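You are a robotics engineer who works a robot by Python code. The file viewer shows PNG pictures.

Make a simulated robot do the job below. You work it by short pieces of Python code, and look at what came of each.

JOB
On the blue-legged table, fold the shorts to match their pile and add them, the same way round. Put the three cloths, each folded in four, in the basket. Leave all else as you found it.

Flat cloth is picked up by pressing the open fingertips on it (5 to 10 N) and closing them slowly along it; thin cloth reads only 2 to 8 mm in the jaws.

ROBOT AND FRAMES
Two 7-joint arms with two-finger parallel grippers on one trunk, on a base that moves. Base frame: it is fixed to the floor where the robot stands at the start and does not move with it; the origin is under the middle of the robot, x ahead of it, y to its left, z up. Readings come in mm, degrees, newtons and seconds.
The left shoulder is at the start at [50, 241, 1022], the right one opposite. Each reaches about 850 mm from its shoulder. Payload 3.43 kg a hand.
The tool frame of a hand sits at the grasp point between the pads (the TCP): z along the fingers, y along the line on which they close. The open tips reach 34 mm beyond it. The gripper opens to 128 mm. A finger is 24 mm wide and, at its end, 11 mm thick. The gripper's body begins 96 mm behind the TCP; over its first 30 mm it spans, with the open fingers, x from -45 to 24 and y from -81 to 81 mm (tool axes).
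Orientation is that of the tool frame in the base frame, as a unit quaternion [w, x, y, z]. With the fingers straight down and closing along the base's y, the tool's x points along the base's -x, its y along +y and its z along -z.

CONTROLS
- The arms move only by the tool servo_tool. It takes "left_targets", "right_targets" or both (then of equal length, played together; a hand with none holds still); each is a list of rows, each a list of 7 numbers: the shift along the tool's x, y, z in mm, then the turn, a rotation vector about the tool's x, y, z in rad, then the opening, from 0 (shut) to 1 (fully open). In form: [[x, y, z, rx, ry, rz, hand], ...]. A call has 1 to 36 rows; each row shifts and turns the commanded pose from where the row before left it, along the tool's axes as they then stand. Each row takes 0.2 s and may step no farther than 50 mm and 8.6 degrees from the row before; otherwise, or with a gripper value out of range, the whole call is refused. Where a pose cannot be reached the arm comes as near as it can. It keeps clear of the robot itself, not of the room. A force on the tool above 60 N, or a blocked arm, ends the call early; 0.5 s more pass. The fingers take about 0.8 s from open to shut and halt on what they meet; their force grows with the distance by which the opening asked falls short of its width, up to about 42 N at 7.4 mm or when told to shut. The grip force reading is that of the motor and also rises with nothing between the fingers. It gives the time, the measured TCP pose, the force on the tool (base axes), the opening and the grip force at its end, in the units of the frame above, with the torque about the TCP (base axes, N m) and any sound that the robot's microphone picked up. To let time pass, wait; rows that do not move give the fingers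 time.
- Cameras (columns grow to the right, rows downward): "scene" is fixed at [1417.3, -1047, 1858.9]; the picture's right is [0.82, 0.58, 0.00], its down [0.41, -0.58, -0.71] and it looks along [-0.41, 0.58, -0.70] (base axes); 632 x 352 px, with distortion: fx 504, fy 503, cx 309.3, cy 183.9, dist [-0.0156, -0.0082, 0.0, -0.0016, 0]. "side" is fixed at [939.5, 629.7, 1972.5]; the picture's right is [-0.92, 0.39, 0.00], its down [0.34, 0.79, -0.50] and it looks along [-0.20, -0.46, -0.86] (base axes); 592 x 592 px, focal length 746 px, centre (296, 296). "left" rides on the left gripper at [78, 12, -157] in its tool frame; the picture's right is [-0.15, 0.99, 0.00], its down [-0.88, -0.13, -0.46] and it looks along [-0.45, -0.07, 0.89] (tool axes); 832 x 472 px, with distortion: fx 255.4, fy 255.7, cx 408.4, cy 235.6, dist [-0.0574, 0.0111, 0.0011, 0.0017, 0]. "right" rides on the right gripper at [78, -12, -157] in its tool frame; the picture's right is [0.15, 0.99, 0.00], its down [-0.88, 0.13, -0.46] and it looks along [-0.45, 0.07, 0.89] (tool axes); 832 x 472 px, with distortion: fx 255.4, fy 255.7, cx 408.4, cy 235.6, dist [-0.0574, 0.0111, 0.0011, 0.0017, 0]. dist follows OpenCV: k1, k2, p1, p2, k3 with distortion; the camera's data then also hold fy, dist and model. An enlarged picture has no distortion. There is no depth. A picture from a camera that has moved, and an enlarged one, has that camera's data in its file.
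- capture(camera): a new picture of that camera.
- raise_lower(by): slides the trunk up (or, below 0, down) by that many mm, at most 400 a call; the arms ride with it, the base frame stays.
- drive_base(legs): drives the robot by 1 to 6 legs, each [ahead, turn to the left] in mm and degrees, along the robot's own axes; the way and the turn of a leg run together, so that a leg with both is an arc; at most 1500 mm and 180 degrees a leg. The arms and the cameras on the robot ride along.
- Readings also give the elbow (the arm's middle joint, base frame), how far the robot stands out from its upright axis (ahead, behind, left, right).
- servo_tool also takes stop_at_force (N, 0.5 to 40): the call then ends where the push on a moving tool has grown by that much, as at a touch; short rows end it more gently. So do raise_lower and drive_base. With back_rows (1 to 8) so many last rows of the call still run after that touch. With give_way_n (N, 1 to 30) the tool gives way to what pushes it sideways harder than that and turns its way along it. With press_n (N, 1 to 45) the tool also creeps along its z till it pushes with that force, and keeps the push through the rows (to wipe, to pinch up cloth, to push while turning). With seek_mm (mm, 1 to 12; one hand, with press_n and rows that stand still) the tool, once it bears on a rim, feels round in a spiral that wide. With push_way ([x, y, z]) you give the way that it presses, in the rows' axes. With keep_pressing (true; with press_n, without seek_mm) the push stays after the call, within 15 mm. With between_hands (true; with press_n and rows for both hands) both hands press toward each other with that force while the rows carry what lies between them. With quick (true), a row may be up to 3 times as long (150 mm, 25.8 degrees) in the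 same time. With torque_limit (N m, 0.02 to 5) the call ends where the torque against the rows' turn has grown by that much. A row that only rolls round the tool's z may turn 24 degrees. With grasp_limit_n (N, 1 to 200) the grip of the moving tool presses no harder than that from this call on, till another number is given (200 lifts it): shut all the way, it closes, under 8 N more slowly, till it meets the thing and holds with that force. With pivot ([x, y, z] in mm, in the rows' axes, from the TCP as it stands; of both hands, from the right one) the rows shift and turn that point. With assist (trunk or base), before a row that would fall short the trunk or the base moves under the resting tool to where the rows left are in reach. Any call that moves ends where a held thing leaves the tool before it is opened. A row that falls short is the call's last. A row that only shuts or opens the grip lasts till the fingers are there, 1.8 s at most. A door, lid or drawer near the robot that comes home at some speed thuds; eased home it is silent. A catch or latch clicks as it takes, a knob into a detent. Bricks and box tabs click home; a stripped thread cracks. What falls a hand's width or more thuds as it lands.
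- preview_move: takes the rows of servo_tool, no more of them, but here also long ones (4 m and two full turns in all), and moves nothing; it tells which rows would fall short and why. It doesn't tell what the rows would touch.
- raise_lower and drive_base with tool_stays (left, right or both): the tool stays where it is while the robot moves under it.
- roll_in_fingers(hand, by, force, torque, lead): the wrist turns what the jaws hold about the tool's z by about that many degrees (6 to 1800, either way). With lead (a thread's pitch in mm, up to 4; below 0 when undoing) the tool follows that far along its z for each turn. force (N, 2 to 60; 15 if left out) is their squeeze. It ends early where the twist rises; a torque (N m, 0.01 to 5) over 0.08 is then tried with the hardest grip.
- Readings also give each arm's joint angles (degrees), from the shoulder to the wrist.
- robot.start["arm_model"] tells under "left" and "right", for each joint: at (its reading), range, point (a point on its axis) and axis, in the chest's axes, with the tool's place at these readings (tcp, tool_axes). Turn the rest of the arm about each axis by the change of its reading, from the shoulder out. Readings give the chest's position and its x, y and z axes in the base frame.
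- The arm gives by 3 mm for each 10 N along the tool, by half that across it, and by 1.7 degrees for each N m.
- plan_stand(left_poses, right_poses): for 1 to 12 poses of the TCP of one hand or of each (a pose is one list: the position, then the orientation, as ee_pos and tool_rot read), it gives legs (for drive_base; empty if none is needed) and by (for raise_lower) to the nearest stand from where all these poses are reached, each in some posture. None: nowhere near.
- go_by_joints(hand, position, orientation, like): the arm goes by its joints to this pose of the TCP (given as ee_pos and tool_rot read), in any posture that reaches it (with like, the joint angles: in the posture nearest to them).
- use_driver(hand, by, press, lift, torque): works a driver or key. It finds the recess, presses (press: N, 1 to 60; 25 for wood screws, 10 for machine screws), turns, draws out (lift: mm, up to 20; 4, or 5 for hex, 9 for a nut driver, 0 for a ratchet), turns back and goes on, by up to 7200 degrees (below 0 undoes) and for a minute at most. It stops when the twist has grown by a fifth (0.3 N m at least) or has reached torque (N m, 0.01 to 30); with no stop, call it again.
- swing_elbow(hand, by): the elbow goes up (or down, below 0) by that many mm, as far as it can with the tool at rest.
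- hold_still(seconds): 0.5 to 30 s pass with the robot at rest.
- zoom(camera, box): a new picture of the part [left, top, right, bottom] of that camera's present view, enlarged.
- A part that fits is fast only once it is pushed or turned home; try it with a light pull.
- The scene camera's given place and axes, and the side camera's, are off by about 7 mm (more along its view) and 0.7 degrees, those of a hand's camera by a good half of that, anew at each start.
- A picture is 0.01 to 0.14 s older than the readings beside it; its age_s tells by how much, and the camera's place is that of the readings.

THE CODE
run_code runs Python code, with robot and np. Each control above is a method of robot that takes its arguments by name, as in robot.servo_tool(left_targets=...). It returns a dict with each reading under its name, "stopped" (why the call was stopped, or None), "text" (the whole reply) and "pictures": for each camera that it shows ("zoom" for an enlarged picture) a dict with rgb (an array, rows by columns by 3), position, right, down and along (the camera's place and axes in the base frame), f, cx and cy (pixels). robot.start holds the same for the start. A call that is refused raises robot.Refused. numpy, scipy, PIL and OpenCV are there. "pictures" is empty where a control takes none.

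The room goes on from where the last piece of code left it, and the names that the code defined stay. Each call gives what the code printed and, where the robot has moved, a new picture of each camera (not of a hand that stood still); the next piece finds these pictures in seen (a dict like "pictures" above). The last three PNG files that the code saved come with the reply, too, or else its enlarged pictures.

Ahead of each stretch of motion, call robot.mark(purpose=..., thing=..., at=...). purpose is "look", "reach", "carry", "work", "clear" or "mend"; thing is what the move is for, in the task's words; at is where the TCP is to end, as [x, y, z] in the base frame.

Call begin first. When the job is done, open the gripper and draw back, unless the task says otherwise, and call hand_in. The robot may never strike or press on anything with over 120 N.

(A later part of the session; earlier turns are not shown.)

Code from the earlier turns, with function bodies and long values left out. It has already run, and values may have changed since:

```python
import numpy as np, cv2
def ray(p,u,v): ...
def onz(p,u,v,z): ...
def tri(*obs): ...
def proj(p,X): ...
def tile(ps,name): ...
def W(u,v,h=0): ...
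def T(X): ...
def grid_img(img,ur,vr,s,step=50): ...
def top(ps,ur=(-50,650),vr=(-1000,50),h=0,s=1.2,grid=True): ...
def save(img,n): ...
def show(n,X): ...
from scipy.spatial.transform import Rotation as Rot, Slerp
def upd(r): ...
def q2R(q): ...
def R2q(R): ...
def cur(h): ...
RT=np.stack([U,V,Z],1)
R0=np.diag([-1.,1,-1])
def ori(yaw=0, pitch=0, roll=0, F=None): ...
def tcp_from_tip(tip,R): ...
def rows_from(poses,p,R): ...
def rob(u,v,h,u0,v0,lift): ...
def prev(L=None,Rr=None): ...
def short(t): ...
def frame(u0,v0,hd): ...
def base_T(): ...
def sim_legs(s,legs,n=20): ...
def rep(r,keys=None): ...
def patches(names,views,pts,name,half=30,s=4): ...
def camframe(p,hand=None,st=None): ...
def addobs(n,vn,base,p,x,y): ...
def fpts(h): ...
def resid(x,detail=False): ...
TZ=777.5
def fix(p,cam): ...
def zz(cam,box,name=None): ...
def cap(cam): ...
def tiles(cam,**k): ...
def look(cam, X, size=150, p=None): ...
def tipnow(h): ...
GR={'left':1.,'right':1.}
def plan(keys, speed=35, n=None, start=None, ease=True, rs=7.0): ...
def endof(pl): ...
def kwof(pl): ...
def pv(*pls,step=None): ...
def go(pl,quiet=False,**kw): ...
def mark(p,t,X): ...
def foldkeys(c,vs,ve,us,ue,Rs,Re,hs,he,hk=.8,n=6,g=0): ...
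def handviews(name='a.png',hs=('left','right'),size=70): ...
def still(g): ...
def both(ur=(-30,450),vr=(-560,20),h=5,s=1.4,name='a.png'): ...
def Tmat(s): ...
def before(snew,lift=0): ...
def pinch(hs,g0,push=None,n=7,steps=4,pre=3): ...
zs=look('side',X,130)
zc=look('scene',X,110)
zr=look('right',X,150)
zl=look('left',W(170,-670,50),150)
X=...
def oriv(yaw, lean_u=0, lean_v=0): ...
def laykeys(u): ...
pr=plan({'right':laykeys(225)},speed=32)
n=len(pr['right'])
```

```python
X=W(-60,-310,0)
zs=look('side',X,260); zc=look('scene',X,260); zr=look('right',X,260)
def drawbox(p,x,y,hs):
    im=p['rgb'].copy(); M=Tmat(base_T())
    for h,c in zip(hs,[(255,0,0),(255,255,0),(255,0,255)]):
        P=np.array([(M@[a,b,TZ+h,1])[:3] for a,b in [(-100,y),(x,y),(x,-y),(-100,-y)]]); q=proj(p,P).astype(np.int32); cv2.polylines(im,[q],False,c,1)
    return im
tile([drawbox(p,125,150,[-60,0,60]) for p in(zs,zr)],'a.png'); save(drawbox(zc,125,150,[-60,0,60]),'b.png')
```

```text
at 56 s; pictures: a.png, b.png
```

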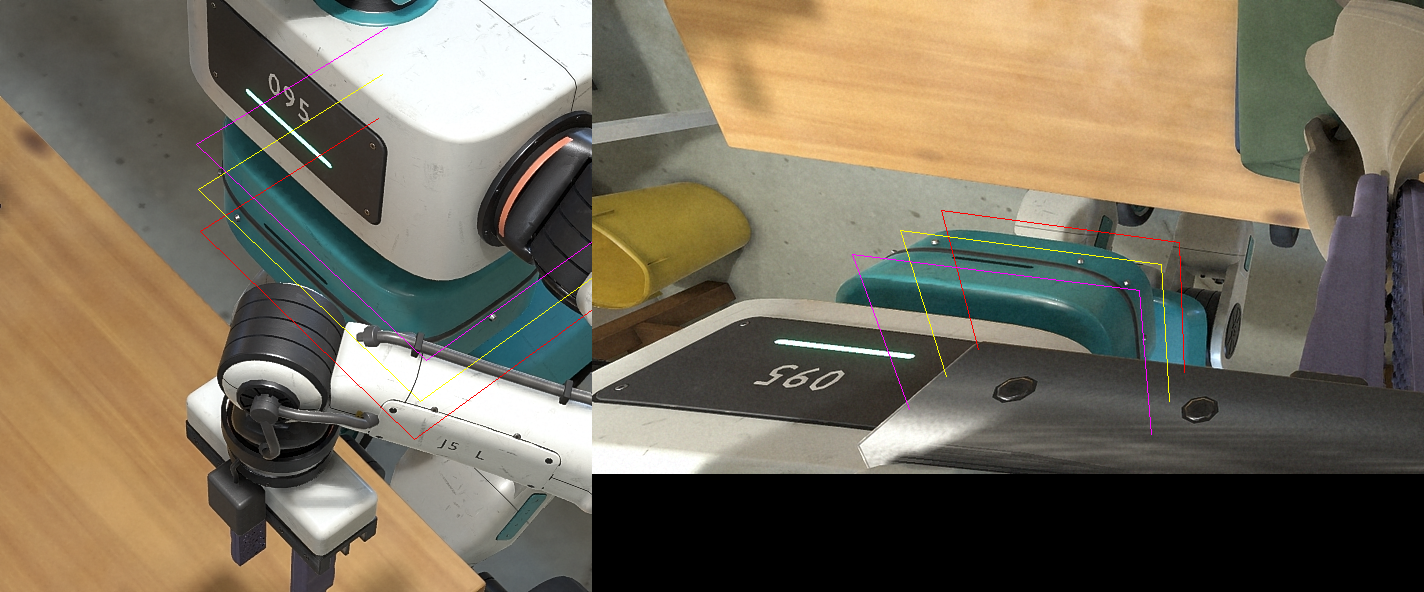

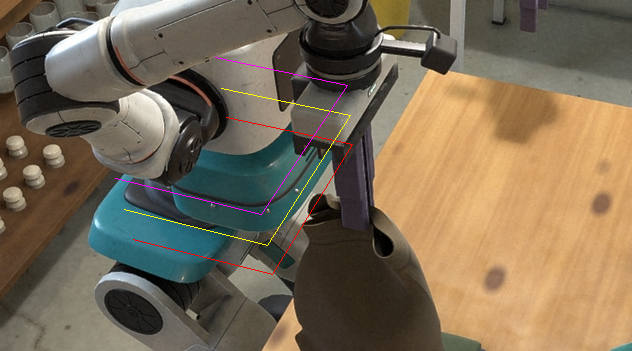

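```python
b0=base_T()
for hd,lift in[(-15,0),(-15,100),(-25,0),(-25,100)]:
  B=before(np.array([b0[0],b0[1],hd]),lift)
  for (ly,ry,lu,nu,lv,nv) in [(0,0,0,10,-40,-30),(0,-180,0,0,-40,-30),(-180,0,0,0,-40,-30)]:
    pa=plan({'left':[B(W(270,-200,80),oriv(ly,-8),.35),B(W(268,-322,8),oriv(ly,-8),.35)],'right':[B(W(170,-420,70),oriv((ry-180)/2),.35),B(W(115,-322,8),oriv(ry,5),.35)]},speed=48,rs=8.4,ease=False)
    path=[(-400,200,.4),(-600,235,.8),(-715,215,1),(-680,140,1),(-620,115,1),(-565,45,1)]
    p3=plan({'left':[B(W(240,v,h),oriv(ly,lu*k-8*(1-k),lv*k),0) for v,h,k in path],'right':[B(W(87,v,h),oriv(ry,nu*k+5*(1-k),nv*k),0) for v,h,k in path]},start=endof(pa))
    pa={h:v[2::3]+[v[-1]] for h,v in pa.items()}
    print((hd,lift,ly,ry,lu,nu,lv,nv),pv(pa,p3)[:500],'\n')
```

```text
(-15, 0, 0, 0, 0, 10, -40, -30) [[9, 24] rows->33] left hand would fall short: row 25 (row 25: the arm would meet the robot's body; short by 6.0 mm and 1.0 degrees; another posture of the arm reaches the last pose) 

(-15, 0, 0, -180, 0, 0, -40, -30) [[6, 24] rows->30] left hand would fall short: row 22 (row 22: the arm would meet the robot's body; short by 6.0 mm and 1.0 degrees; another posture of the arm reaches the last pose) 

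(-15, 0, -180, 0, 0, 0, -40, -30) [[11, 24] rows->35] every row is in reach 

(-15, 100, 0, 0, 0, 10, -40, -30) [[10, 24] rows->34] every row is in reach 

(-15, 100, 0, -180, 0, 0, -40, -30) [[6, 24] rows->30] every row is in reach 

(-15, 100, -180, 0, 0, 0, -40, -30) [[11, 24] rows->35] every row is in reach 

(-25, 0, 0, 0, 0, 10, -40, -30) [[10, 24] rows->34] every row is in reach 

(-25, 0, 0, -180, 0, 0, -40, -30) [[7, 24] rows->31] every row is in reach 

(-25, 0, -180, 0, 0, 0, -40, -30) [[11, 24] rows->35] every row is in reach 

(-25, 100, 0, 0, 0, 10, -40, -30) [[11, 24] rows->35] every row is in reach 

(-25, 100, 0, -180, 0, 0, -40, -30) [[7, 24] rows->31] every row is in reach 

(-25, 100, -180, 0, 0, 0, -40, -30) [[11, 24] rows->35] every row is in reach
at 56 s; pictures: scene, side
```

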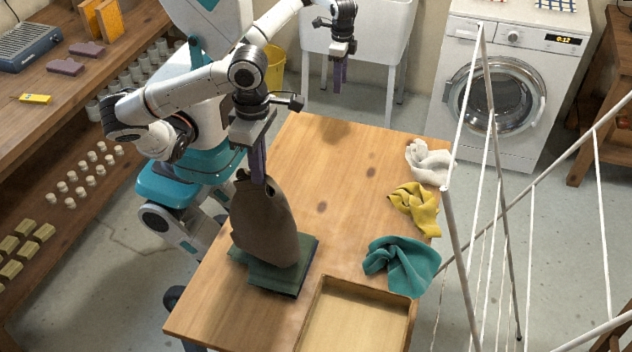

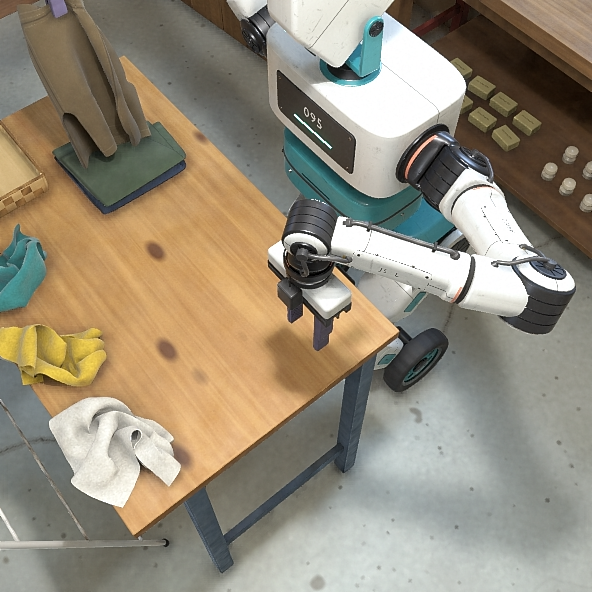

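```python
pr=plan({'right':laykeys(225)},speed=30)
n=len(pr['right'])
pl_=plan({'left':[(W(240,70,175),oriv(-70),.35),(W(290,40,170),oriv(-180),.35)]},n=n)
p1={**pr,**pl_}
t=pv(p1); print(n,t)
if 'every row' in t:
    mark('mend','shorts',pr['right'][-1][0]); r=go(p1)
    both(h=8,ur=(0,400),vr=(-580,-60),s=1.5)
```

```text
34 [[34] rows->34] every row is in reach
t=62.8 stopped=None
 left: tipT=[289.8  39.7 170.2] w=45.5 gf=0.1 F=[-0.8, 0.9, -1.1] q=[117.3, 53.2, -94.3, 82.4, 104.3, -109.4, -149.0] el=[ 38.4 168.5 335.5]
 right: tipT=[ 225.5 -474.1   17.3] w=4.2 gf=41.6 F=[-1.0, 1.9, -0.4] q=[125.7, 35.8, -125.8, 111.6, -66.8, 68.6, 62.2] el=[  76.3 -717.7  387.5]
  ["left joints allow a turn about the tool's z of: [20.0, -330.0]", "right joints allow a turn about the tool's z of: [120.0, -240.0]"]
at 63 s; pictures: scene, right, left, side, a.png
```

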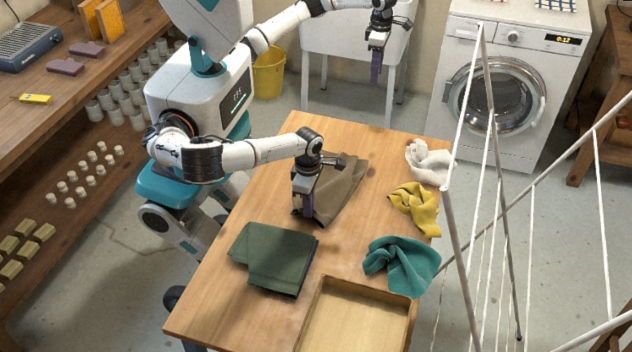

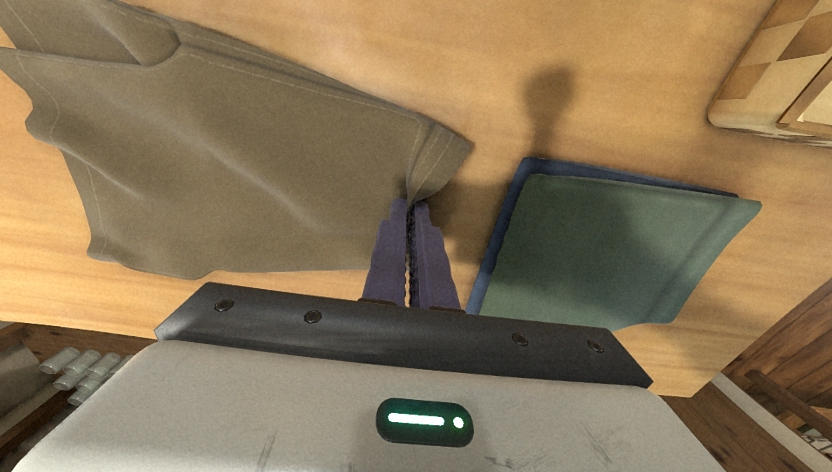

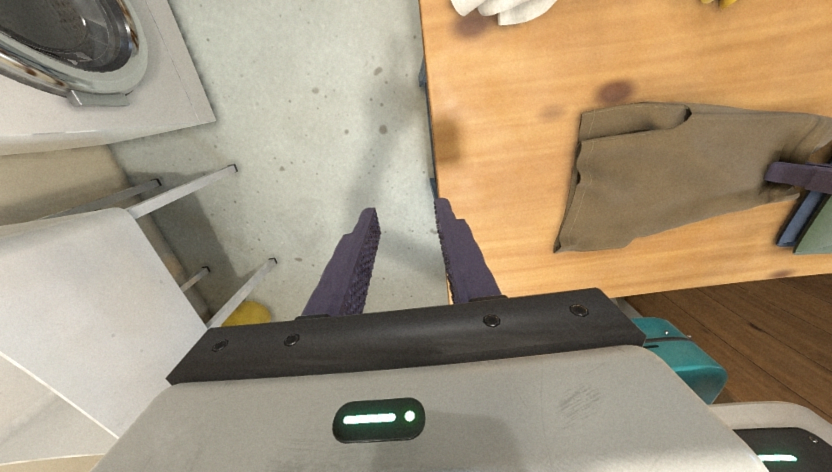

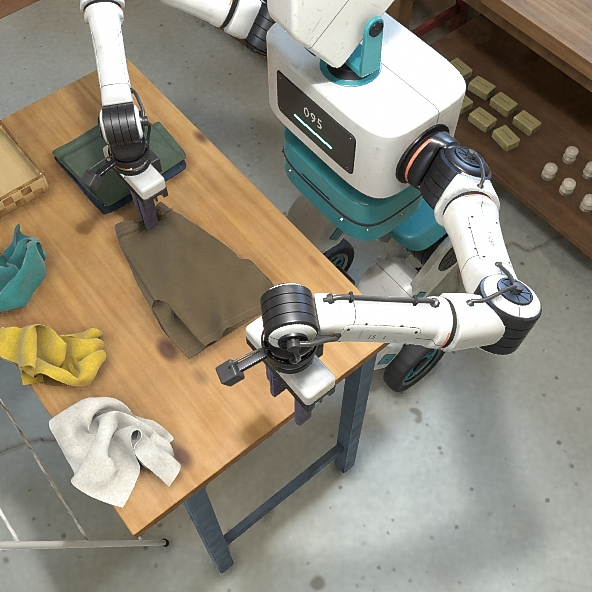

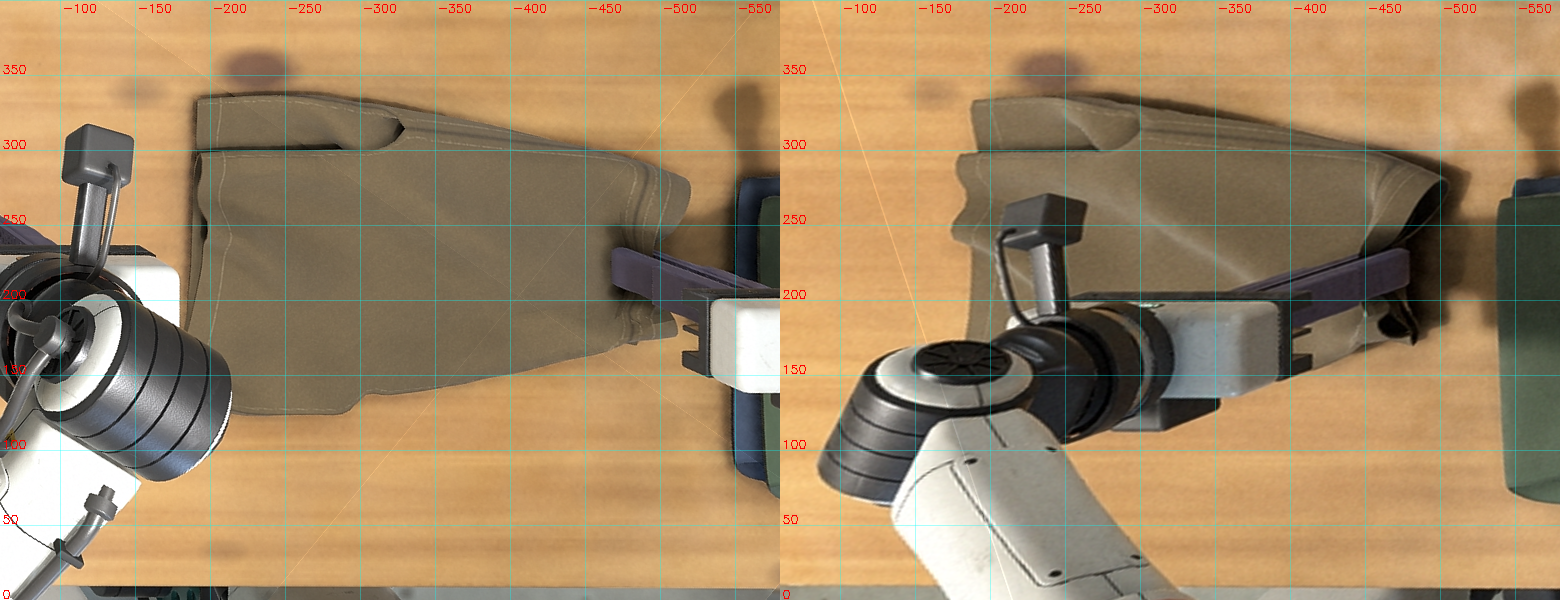

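```python
g=46/128
st={'right':(tipnow('right'),cur('right')[1],g),'left':(tipnow('left'),cur('left')[1],GR['left'])}
p1=plan({'right':[(W(223,-478,50),oriv(-180),g),(W(175,-400,100),oriv(-177,4),g),(W(150,-335,80),oriv(-174,6),g)],'left':[(W(295,0,165),oriv(-180),g),(W(305,-200,130),oriv(-177,-4),g),(W(300,-315,80),oriv(-174,-8),g)]},speed=36,start=st)
pl={h:[(*cur(h)[:2],st[h][2])]+p1[h] for h in p1}
t=pv(pl); print(t)
if 'every row' in t:
    mark('reach','shorts',tcp_from_tip(W(150,-325,10),oriv(-174))); r=go(pl)
    both(h=8,ur=(0,400),vr=(-580,-60),s=1.5)
    save(np.hstack([top(tiles(h,ur=(80,360),vr=(-540,-150)),ur=(80,360),vr=(-540,-150),h=8,s=2) for h in('left','right')]),'b.png')
```

```text
[[14] rows->14] every row is in reach
t=66.5 stopped=None
 left: tipT=[ 299.2 -315.5   79.7] w=45.5 gf=0.1 F=[-0.4, -1.0, 0.0] q=[105.4, 2.4, -95.8, 59.9, 112.6, -97.6, -116.3] el=[158.3 -74.5 324.5]
 right: tipT=[ 150.2 -333.9   78.8] w=46.2 gf=0.0 F=[1.0, 0.9, 0.6] q=[135.1, 14.7, -112.5, 116.1, -58.1, 66.5, 81.0] el=[  77.7 -610.7  454.5]
  ["left joints allow a turn about the tool's z of: [50.0, -310.0]", "right joints allow a turn about the tool's z of: [140.0, -260.0]"]
at 66 s; pictures: scene, right, left, side, a.png, b.png
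```

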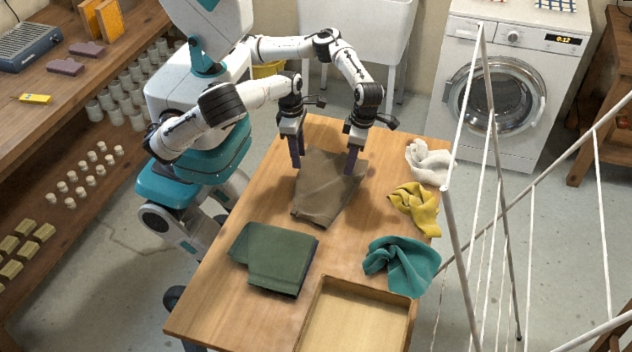

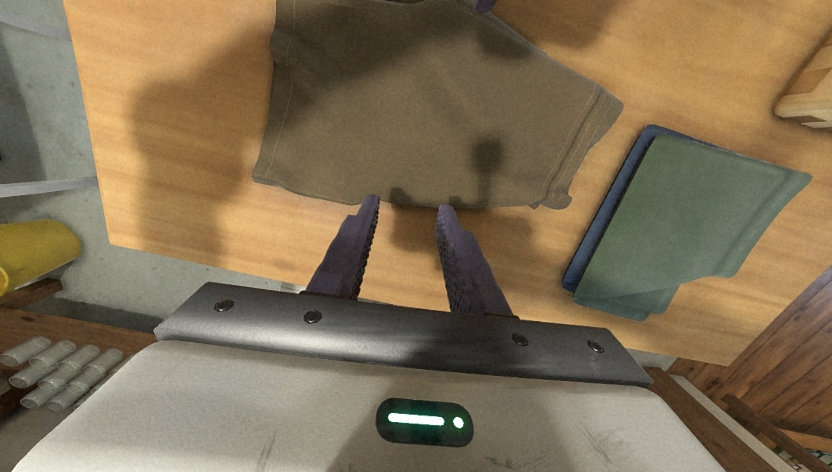

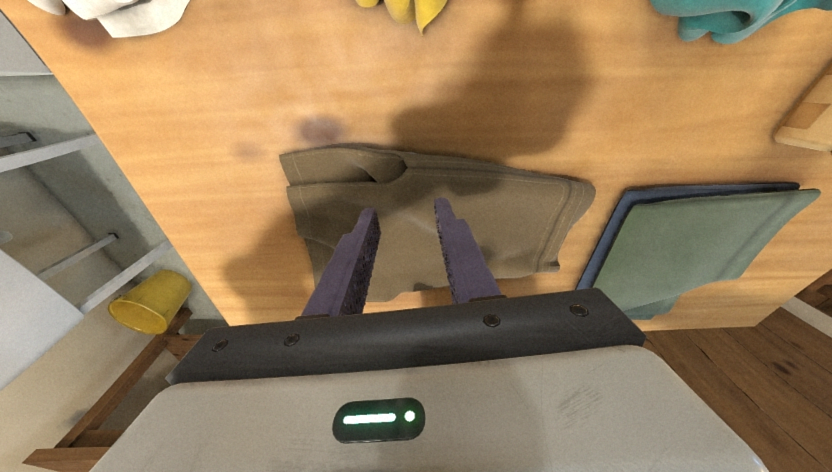

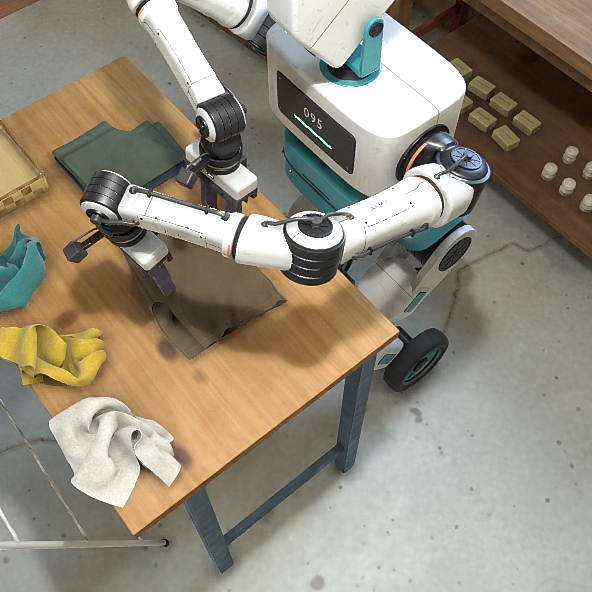

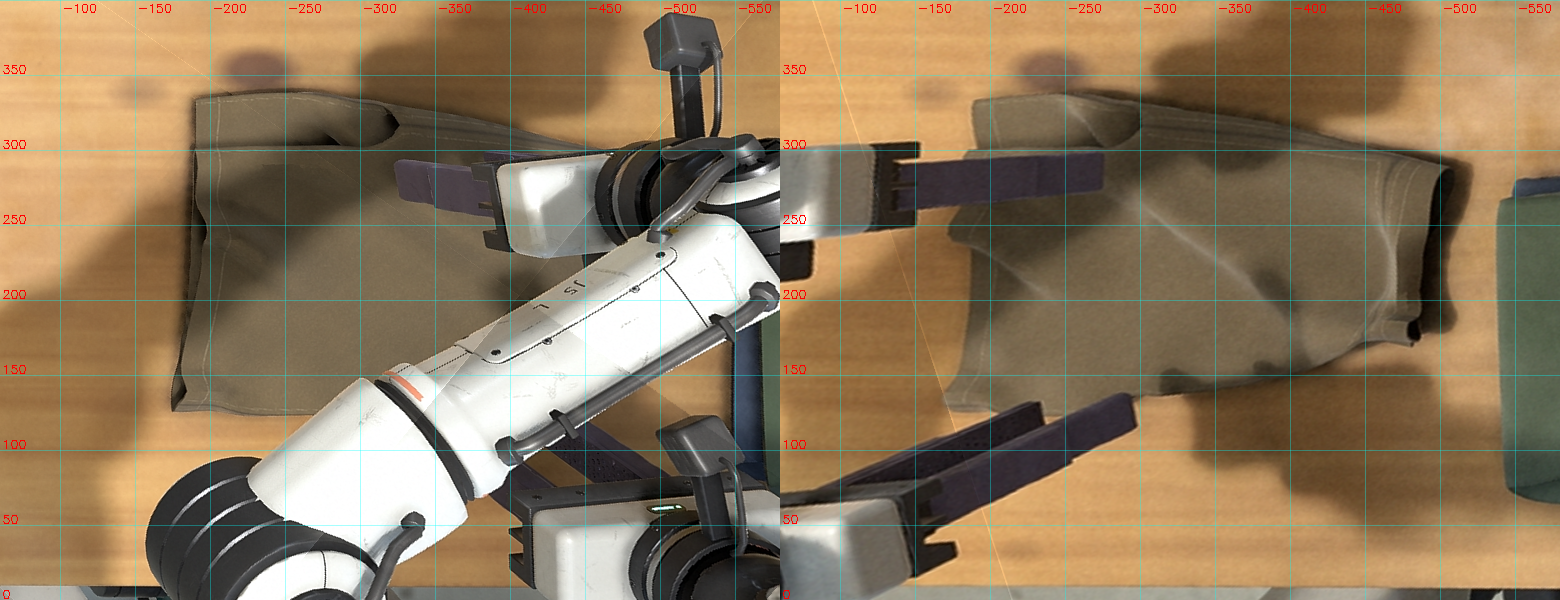

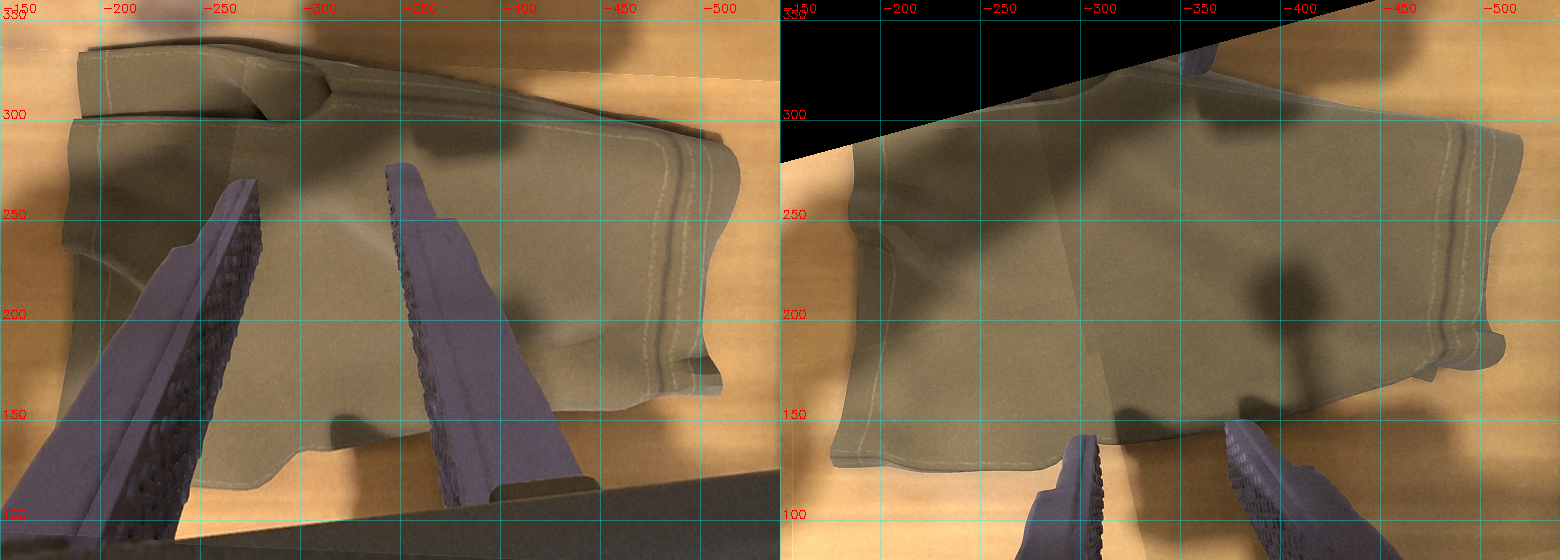

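```python
gP=66/128
RLp=oriv(-176,-9); RRp=oriv(-176,10)
pA=plan({'left':[(W(289,-319,14),RLp,gP)],'right':[(W(162,-310,14),RRp,gP)]},speed=20)
print(pv(pA))
pB=plan({'left':[(W(285,-330,110),oriv(-176,-9,-8),0),(W(275,-385,225),oriv(-172,-6,-20),0)],'right':[(W(158,-321,110),oriv(-176,10,-8),0),(W(149,-367,225),oriv(-172,10,-20),0)]},start=endof(pA))
print(pv(pA,pB))
b0=base_T()
for hd in(-20,-25):
  B=before(np.array([b0[0],b0[1],hd]))
  for (lu,nu,lv,nv) in [(-4,12,-40,-35),(0,12,-45,-30),(0,15,-50,-45)]:
    path=[(-600,235,.8),(-715,215,1),(-680,140,1),(-620,115,1),(-565,45,1)]
    p3=plan({'left':[B(W(228,v,h),oriv(-180,lu,lv*k),0) for v,h,k in path],'right':[B(W(100,v,h),oriv(-180,nu,nv*k),0) for v,h,k in path]},start=endof(pB))
    print((hd,lu,nu,lv,nv),pv(pA,pB,p3)[:500],'\n')
```

```text
[[6] rows->6] every row is in reach
[[6, 9] rows->15] every row is in reach
(-20, -4, 12, -40, -35) [[6, 9, 16] rows->31] every row is in reach 

(-20, 0, 12, -45, -30) [[6, 9, 16] rows->31] every row is in reach 

(-20, 0, 15, -50, -45) [[6, 9, 17] rows->32] every row is in reach 

(-25, -4, 12, -40, -35) [[6, 9, 16] rows->31] every row is in reach 

(-25, 0, 12, -45, -30) [[6, 9, 17] rows->32] every row is in reach 

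(-25, 0, 15, -50, -45) [[6, 9, 17] rows->32] every row is in reach
at 66 s; pictures: scene, side
```

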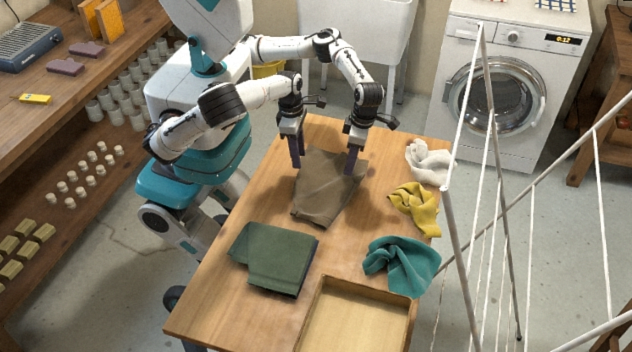

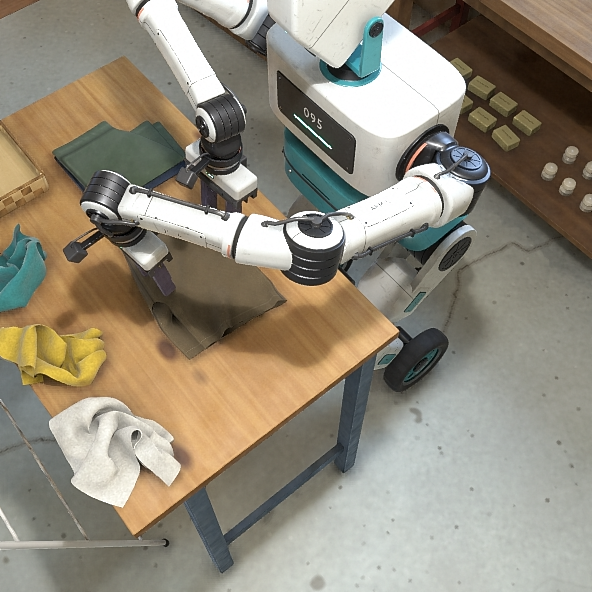

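```python
pA=plan({'left':[(W(290,-318,45),RLp,gP),(W(289,-319,11.5),RLp,gP)],'right':[(W(160,-313,45),RRp,gP),(W(162,-310,11.5),RRp,gP)]},speed=18)
mark('reach','shorts',pA['right'][-1][0]); r=go(pA)
r=pinch(['left','right'],gP,n=8,pre=4)
handviews('a.png',size=80); tile([look('scene',W(225,-315,20),130)['rgb'],look('side',W(225,-315,20),160)['rgb']],'b.png')
```

```text
t=68.3 stopped=None
 left: tipT=[ 289.4 -318.3   12.1] w=66.5 gf=0.0 F=[-1.0, -1.1, 0.6] q=[99.4, 3.6, -98.9, 64.6, 110.0, -91.1, -115.8] el=[165.4 -68.3 292.5]
 right: tipT=[ 161.3 -310.5   11.6] w=66.1 gf=0.1 F=[0.3, 1.3, -0.1] q=[130.8, 5.8, -118.9, 117.0, -69.4, 55.7, 92.5] el=[  98.9 -563.8  439.5]
  ["left joints allow a turn about the tool's z of: [50.0, -310.0]", "right joints allow a turn about the tool's z of: [120.0, -270.0]"]
t=72.3 stopped=stopped in row 7 (left hand): the held thing left the tool; the commanded pose is now the measured one
 left: tipT=[ 288.2 -319.7   10.6] w=15.0 gf=5.9 F=[0.2, -3.0, 4.6] q=[99.0, 4.1, -98.2, 65.7, 109.3, -90.6, -115.3] el=[165.3 -65.1 289.5]
 right: tipT=[ 163.5 -308.8    7.6] w=15.4 gf=1.3 F=[0.3, 0.4, 1.9] q=[130.3, 5.4, -119.3, 116.7, -70.2, 55.2, 93.0] el=[ 100.8 -561.2  437.5]
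at 72 s; pictures: scene, right, left, side, a.png, b.png
```

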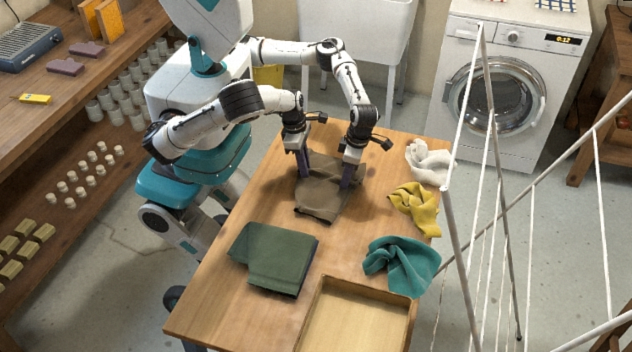

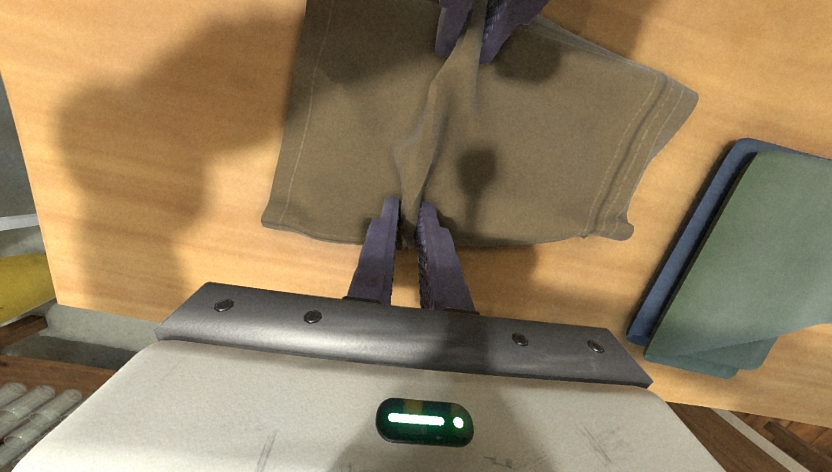

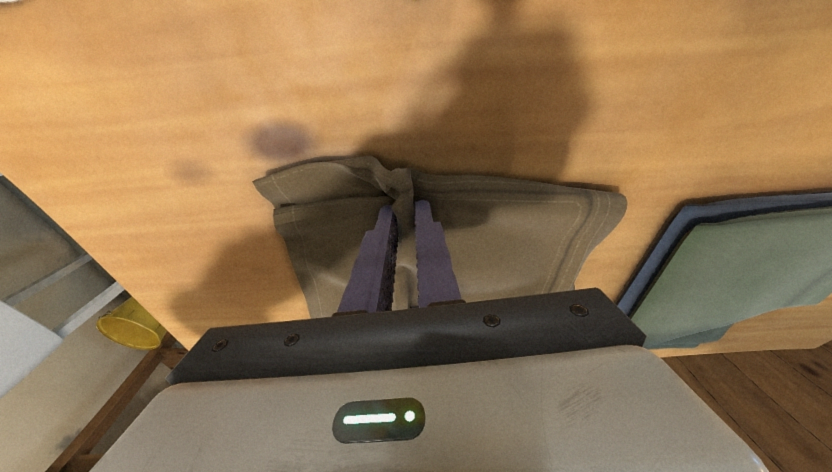

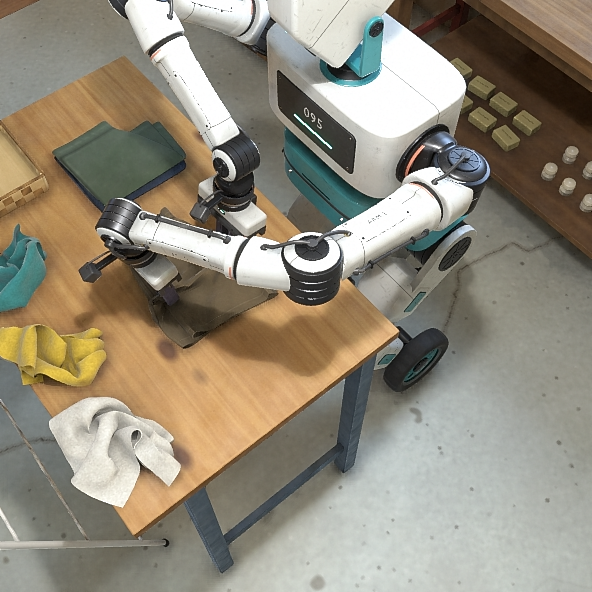

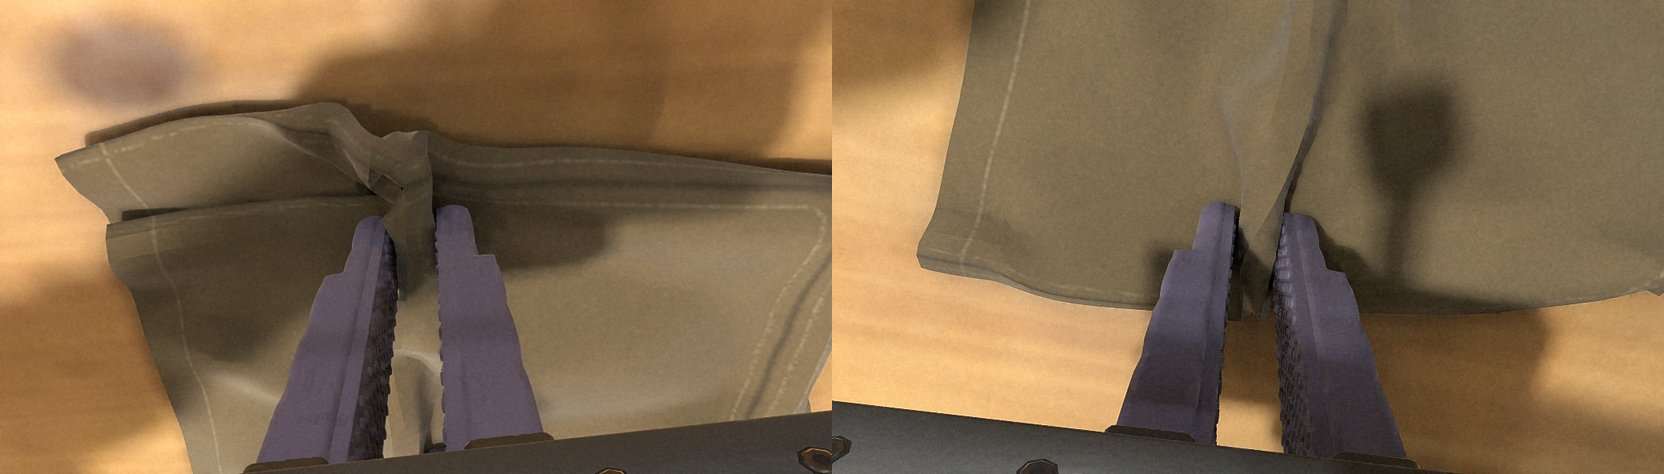

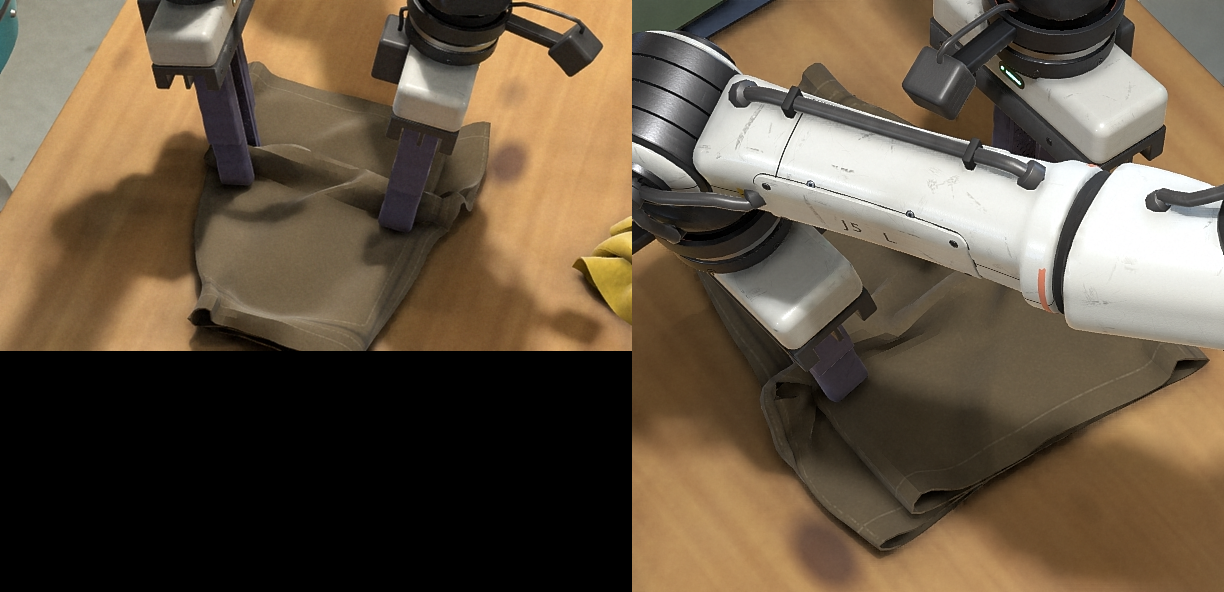

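```python
r=rep(robot.servo_tool(left_targets=[still(0)],right_targets=[still(0)]))
GR.update(left=0,right=0)
tl,tr=T(tipnow('left')),T(tipnow('right'))
p=plan({'left':[(W(tl[0]+1,tl[1]-3,65),RLp,0)],'right':[(W(tr[0]-1,tr[1]-3,62),RRp,0)]},speed=16)
mark('carry','shorts',tcp_from_tip(W(100,-565,45),RRp)); r=go(p)
handviews('a.png',size=110); tile([look('scene',W(225,-315,40),130)['rgb'],look('side',W(225,-315,40),160)['rgb']],'b.png')
```

```text
t=77.5 stopped=None
 left: tipT=[ 287.8 -319.8   11.6] w=8.8 gf=38.4 F=[-2.4, -2.5, 5.9] q=[98.9, 3.8, -98.1, 64.9, 109.5, -91.2, -115.5] el=[166.  -66.4 289.5]
 right: tipT=[ 163.1 -308.8    8.1] w=6.6 gf=19.3 F=[-0.1, 0.6, 4.2] q=[130.5, 5.3, -119.3, 116.9, -70.4, 55.1, 93.3] el=[ 100.8 -561.2  438.5]
t=79.1 stopped=None
 left: tipT=[ 288.4 -322.6   62.3] w=8.0 gf=36.7 F=[-0.4, -1.5, -0.4] q=[102.9, 2.8, -94.6, 63.0, 110.7, -96.5, -115.6] el=[162.1 -72.5 312.5]
 right: tipT=[ 163.4 -312.1   61. ] w=4.9 gf=41.2 F=[-0.5, 2.1, 0.2] q=[134.1, 9.6, -113.8, 115.0, -63.1, 62.5, 87.2] el=[  85.7 -583.9  453.5]
  ["left joints allow a turn about the tool's z of: [50.0, -310.0]", "right joints allow a turn about the tool's z of: [130.0, -260.0]"]
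at 79 s; pictures: scene, right, left, side, a.png, b.png
```

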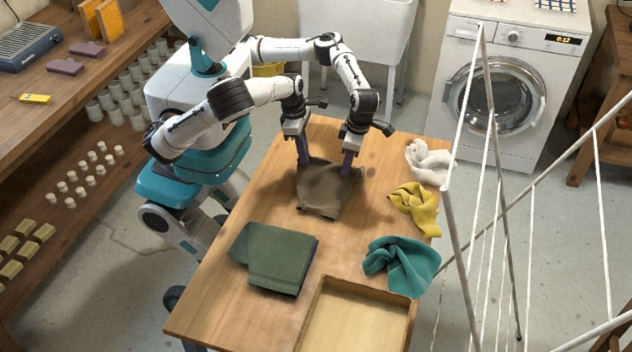

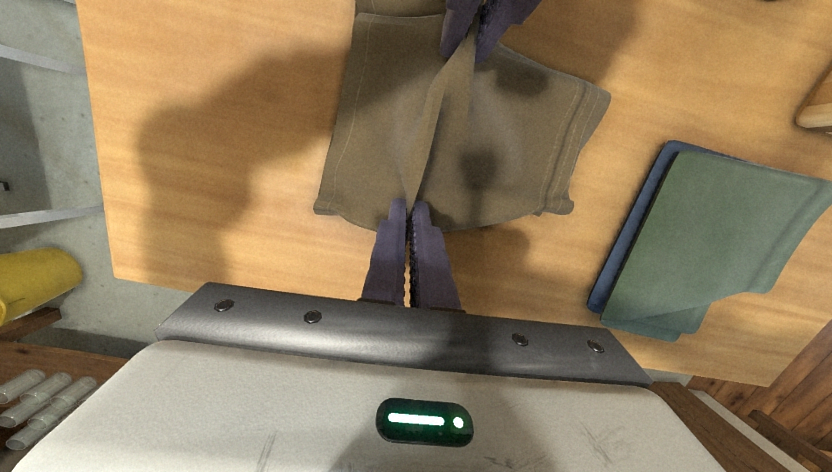

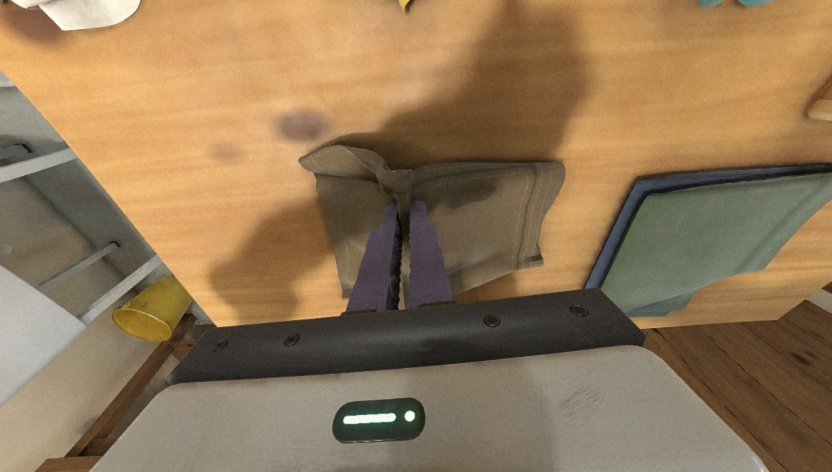

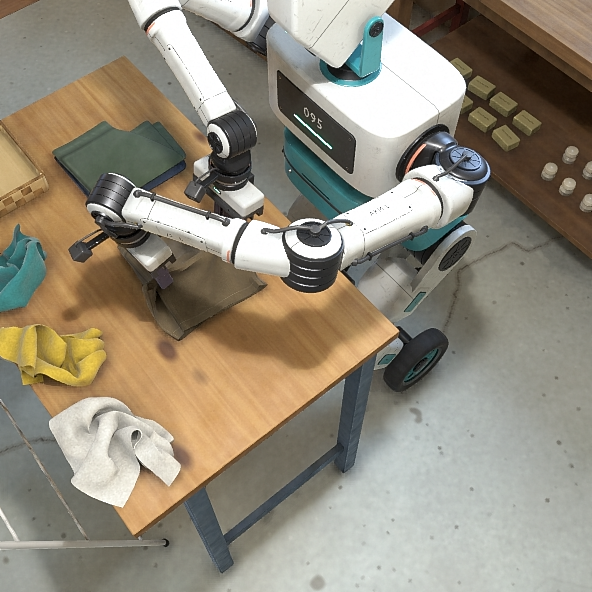

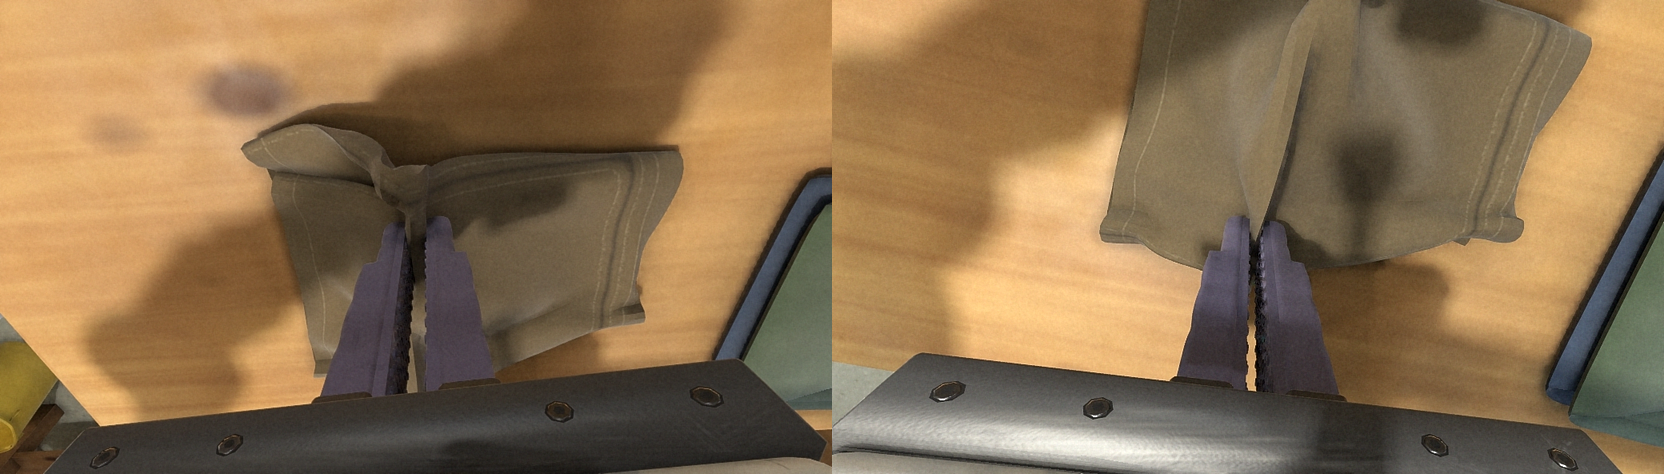

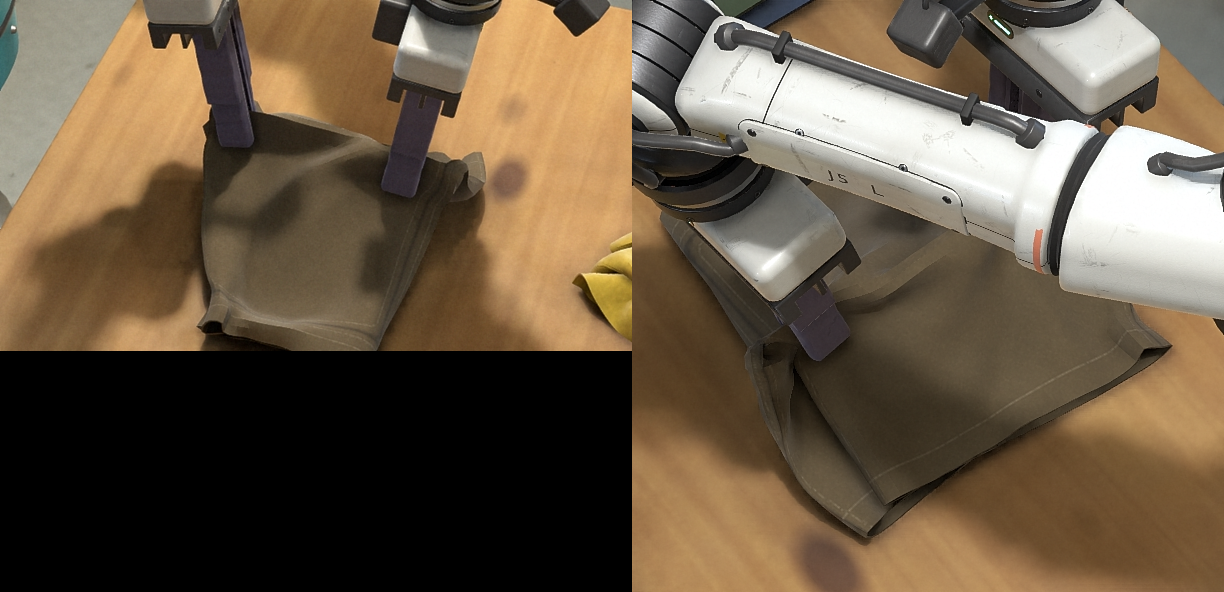

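```python
pB=plan({'left':[(W(286,-335,130),oriv(-176,-9,-8),0),(W(279,-385,225),oriv(-172,-8,-15),0)],'right':[(W(159,-324,130),oriv(-176,10,-8),0),(W(152,-366,225),oriv(-172,10,-15),0)]},speed=25)
t=pv(pB); print(t)
if 'every row' in t:
    r=go(pB)
    handviews('a.png',size=130); tile([look('scene',W(215,-375,130),150)['rgb'],look('side',W(215,-375,130),180)['rgb']],'b.png')
```

```text
[[10] rows->10] every row is in reach
t=81.6 stopped=None
 left: tipT=[ 279.3 -385.1  225.2] w=8.0 gf=36.8 F=[-1.5, -1.1, -1.7] q=[114.7, -2.7, -83.1, 47.5, 120.5, -102.6, -113.9] el=[ 137.8 -101.8  374.5]
 right: tipT=[ 151.8 -365.   224.5] w=4.9 gf=41.7 F=[1.3, 0.8, -2.0] q=[147.2, 10.5, -104.2, 99.4, -47.6, 95.5, 69.0] el=[  29.5 -587.   500.5]
  ["left joints allow a turn about the tool's z of: [60.0, -300.0]", "right joints allow a turn about the tool's z of: [120.0, -250.0]"]
at 83 s; pictures: scene, right, left, side, a.png, b.png
```

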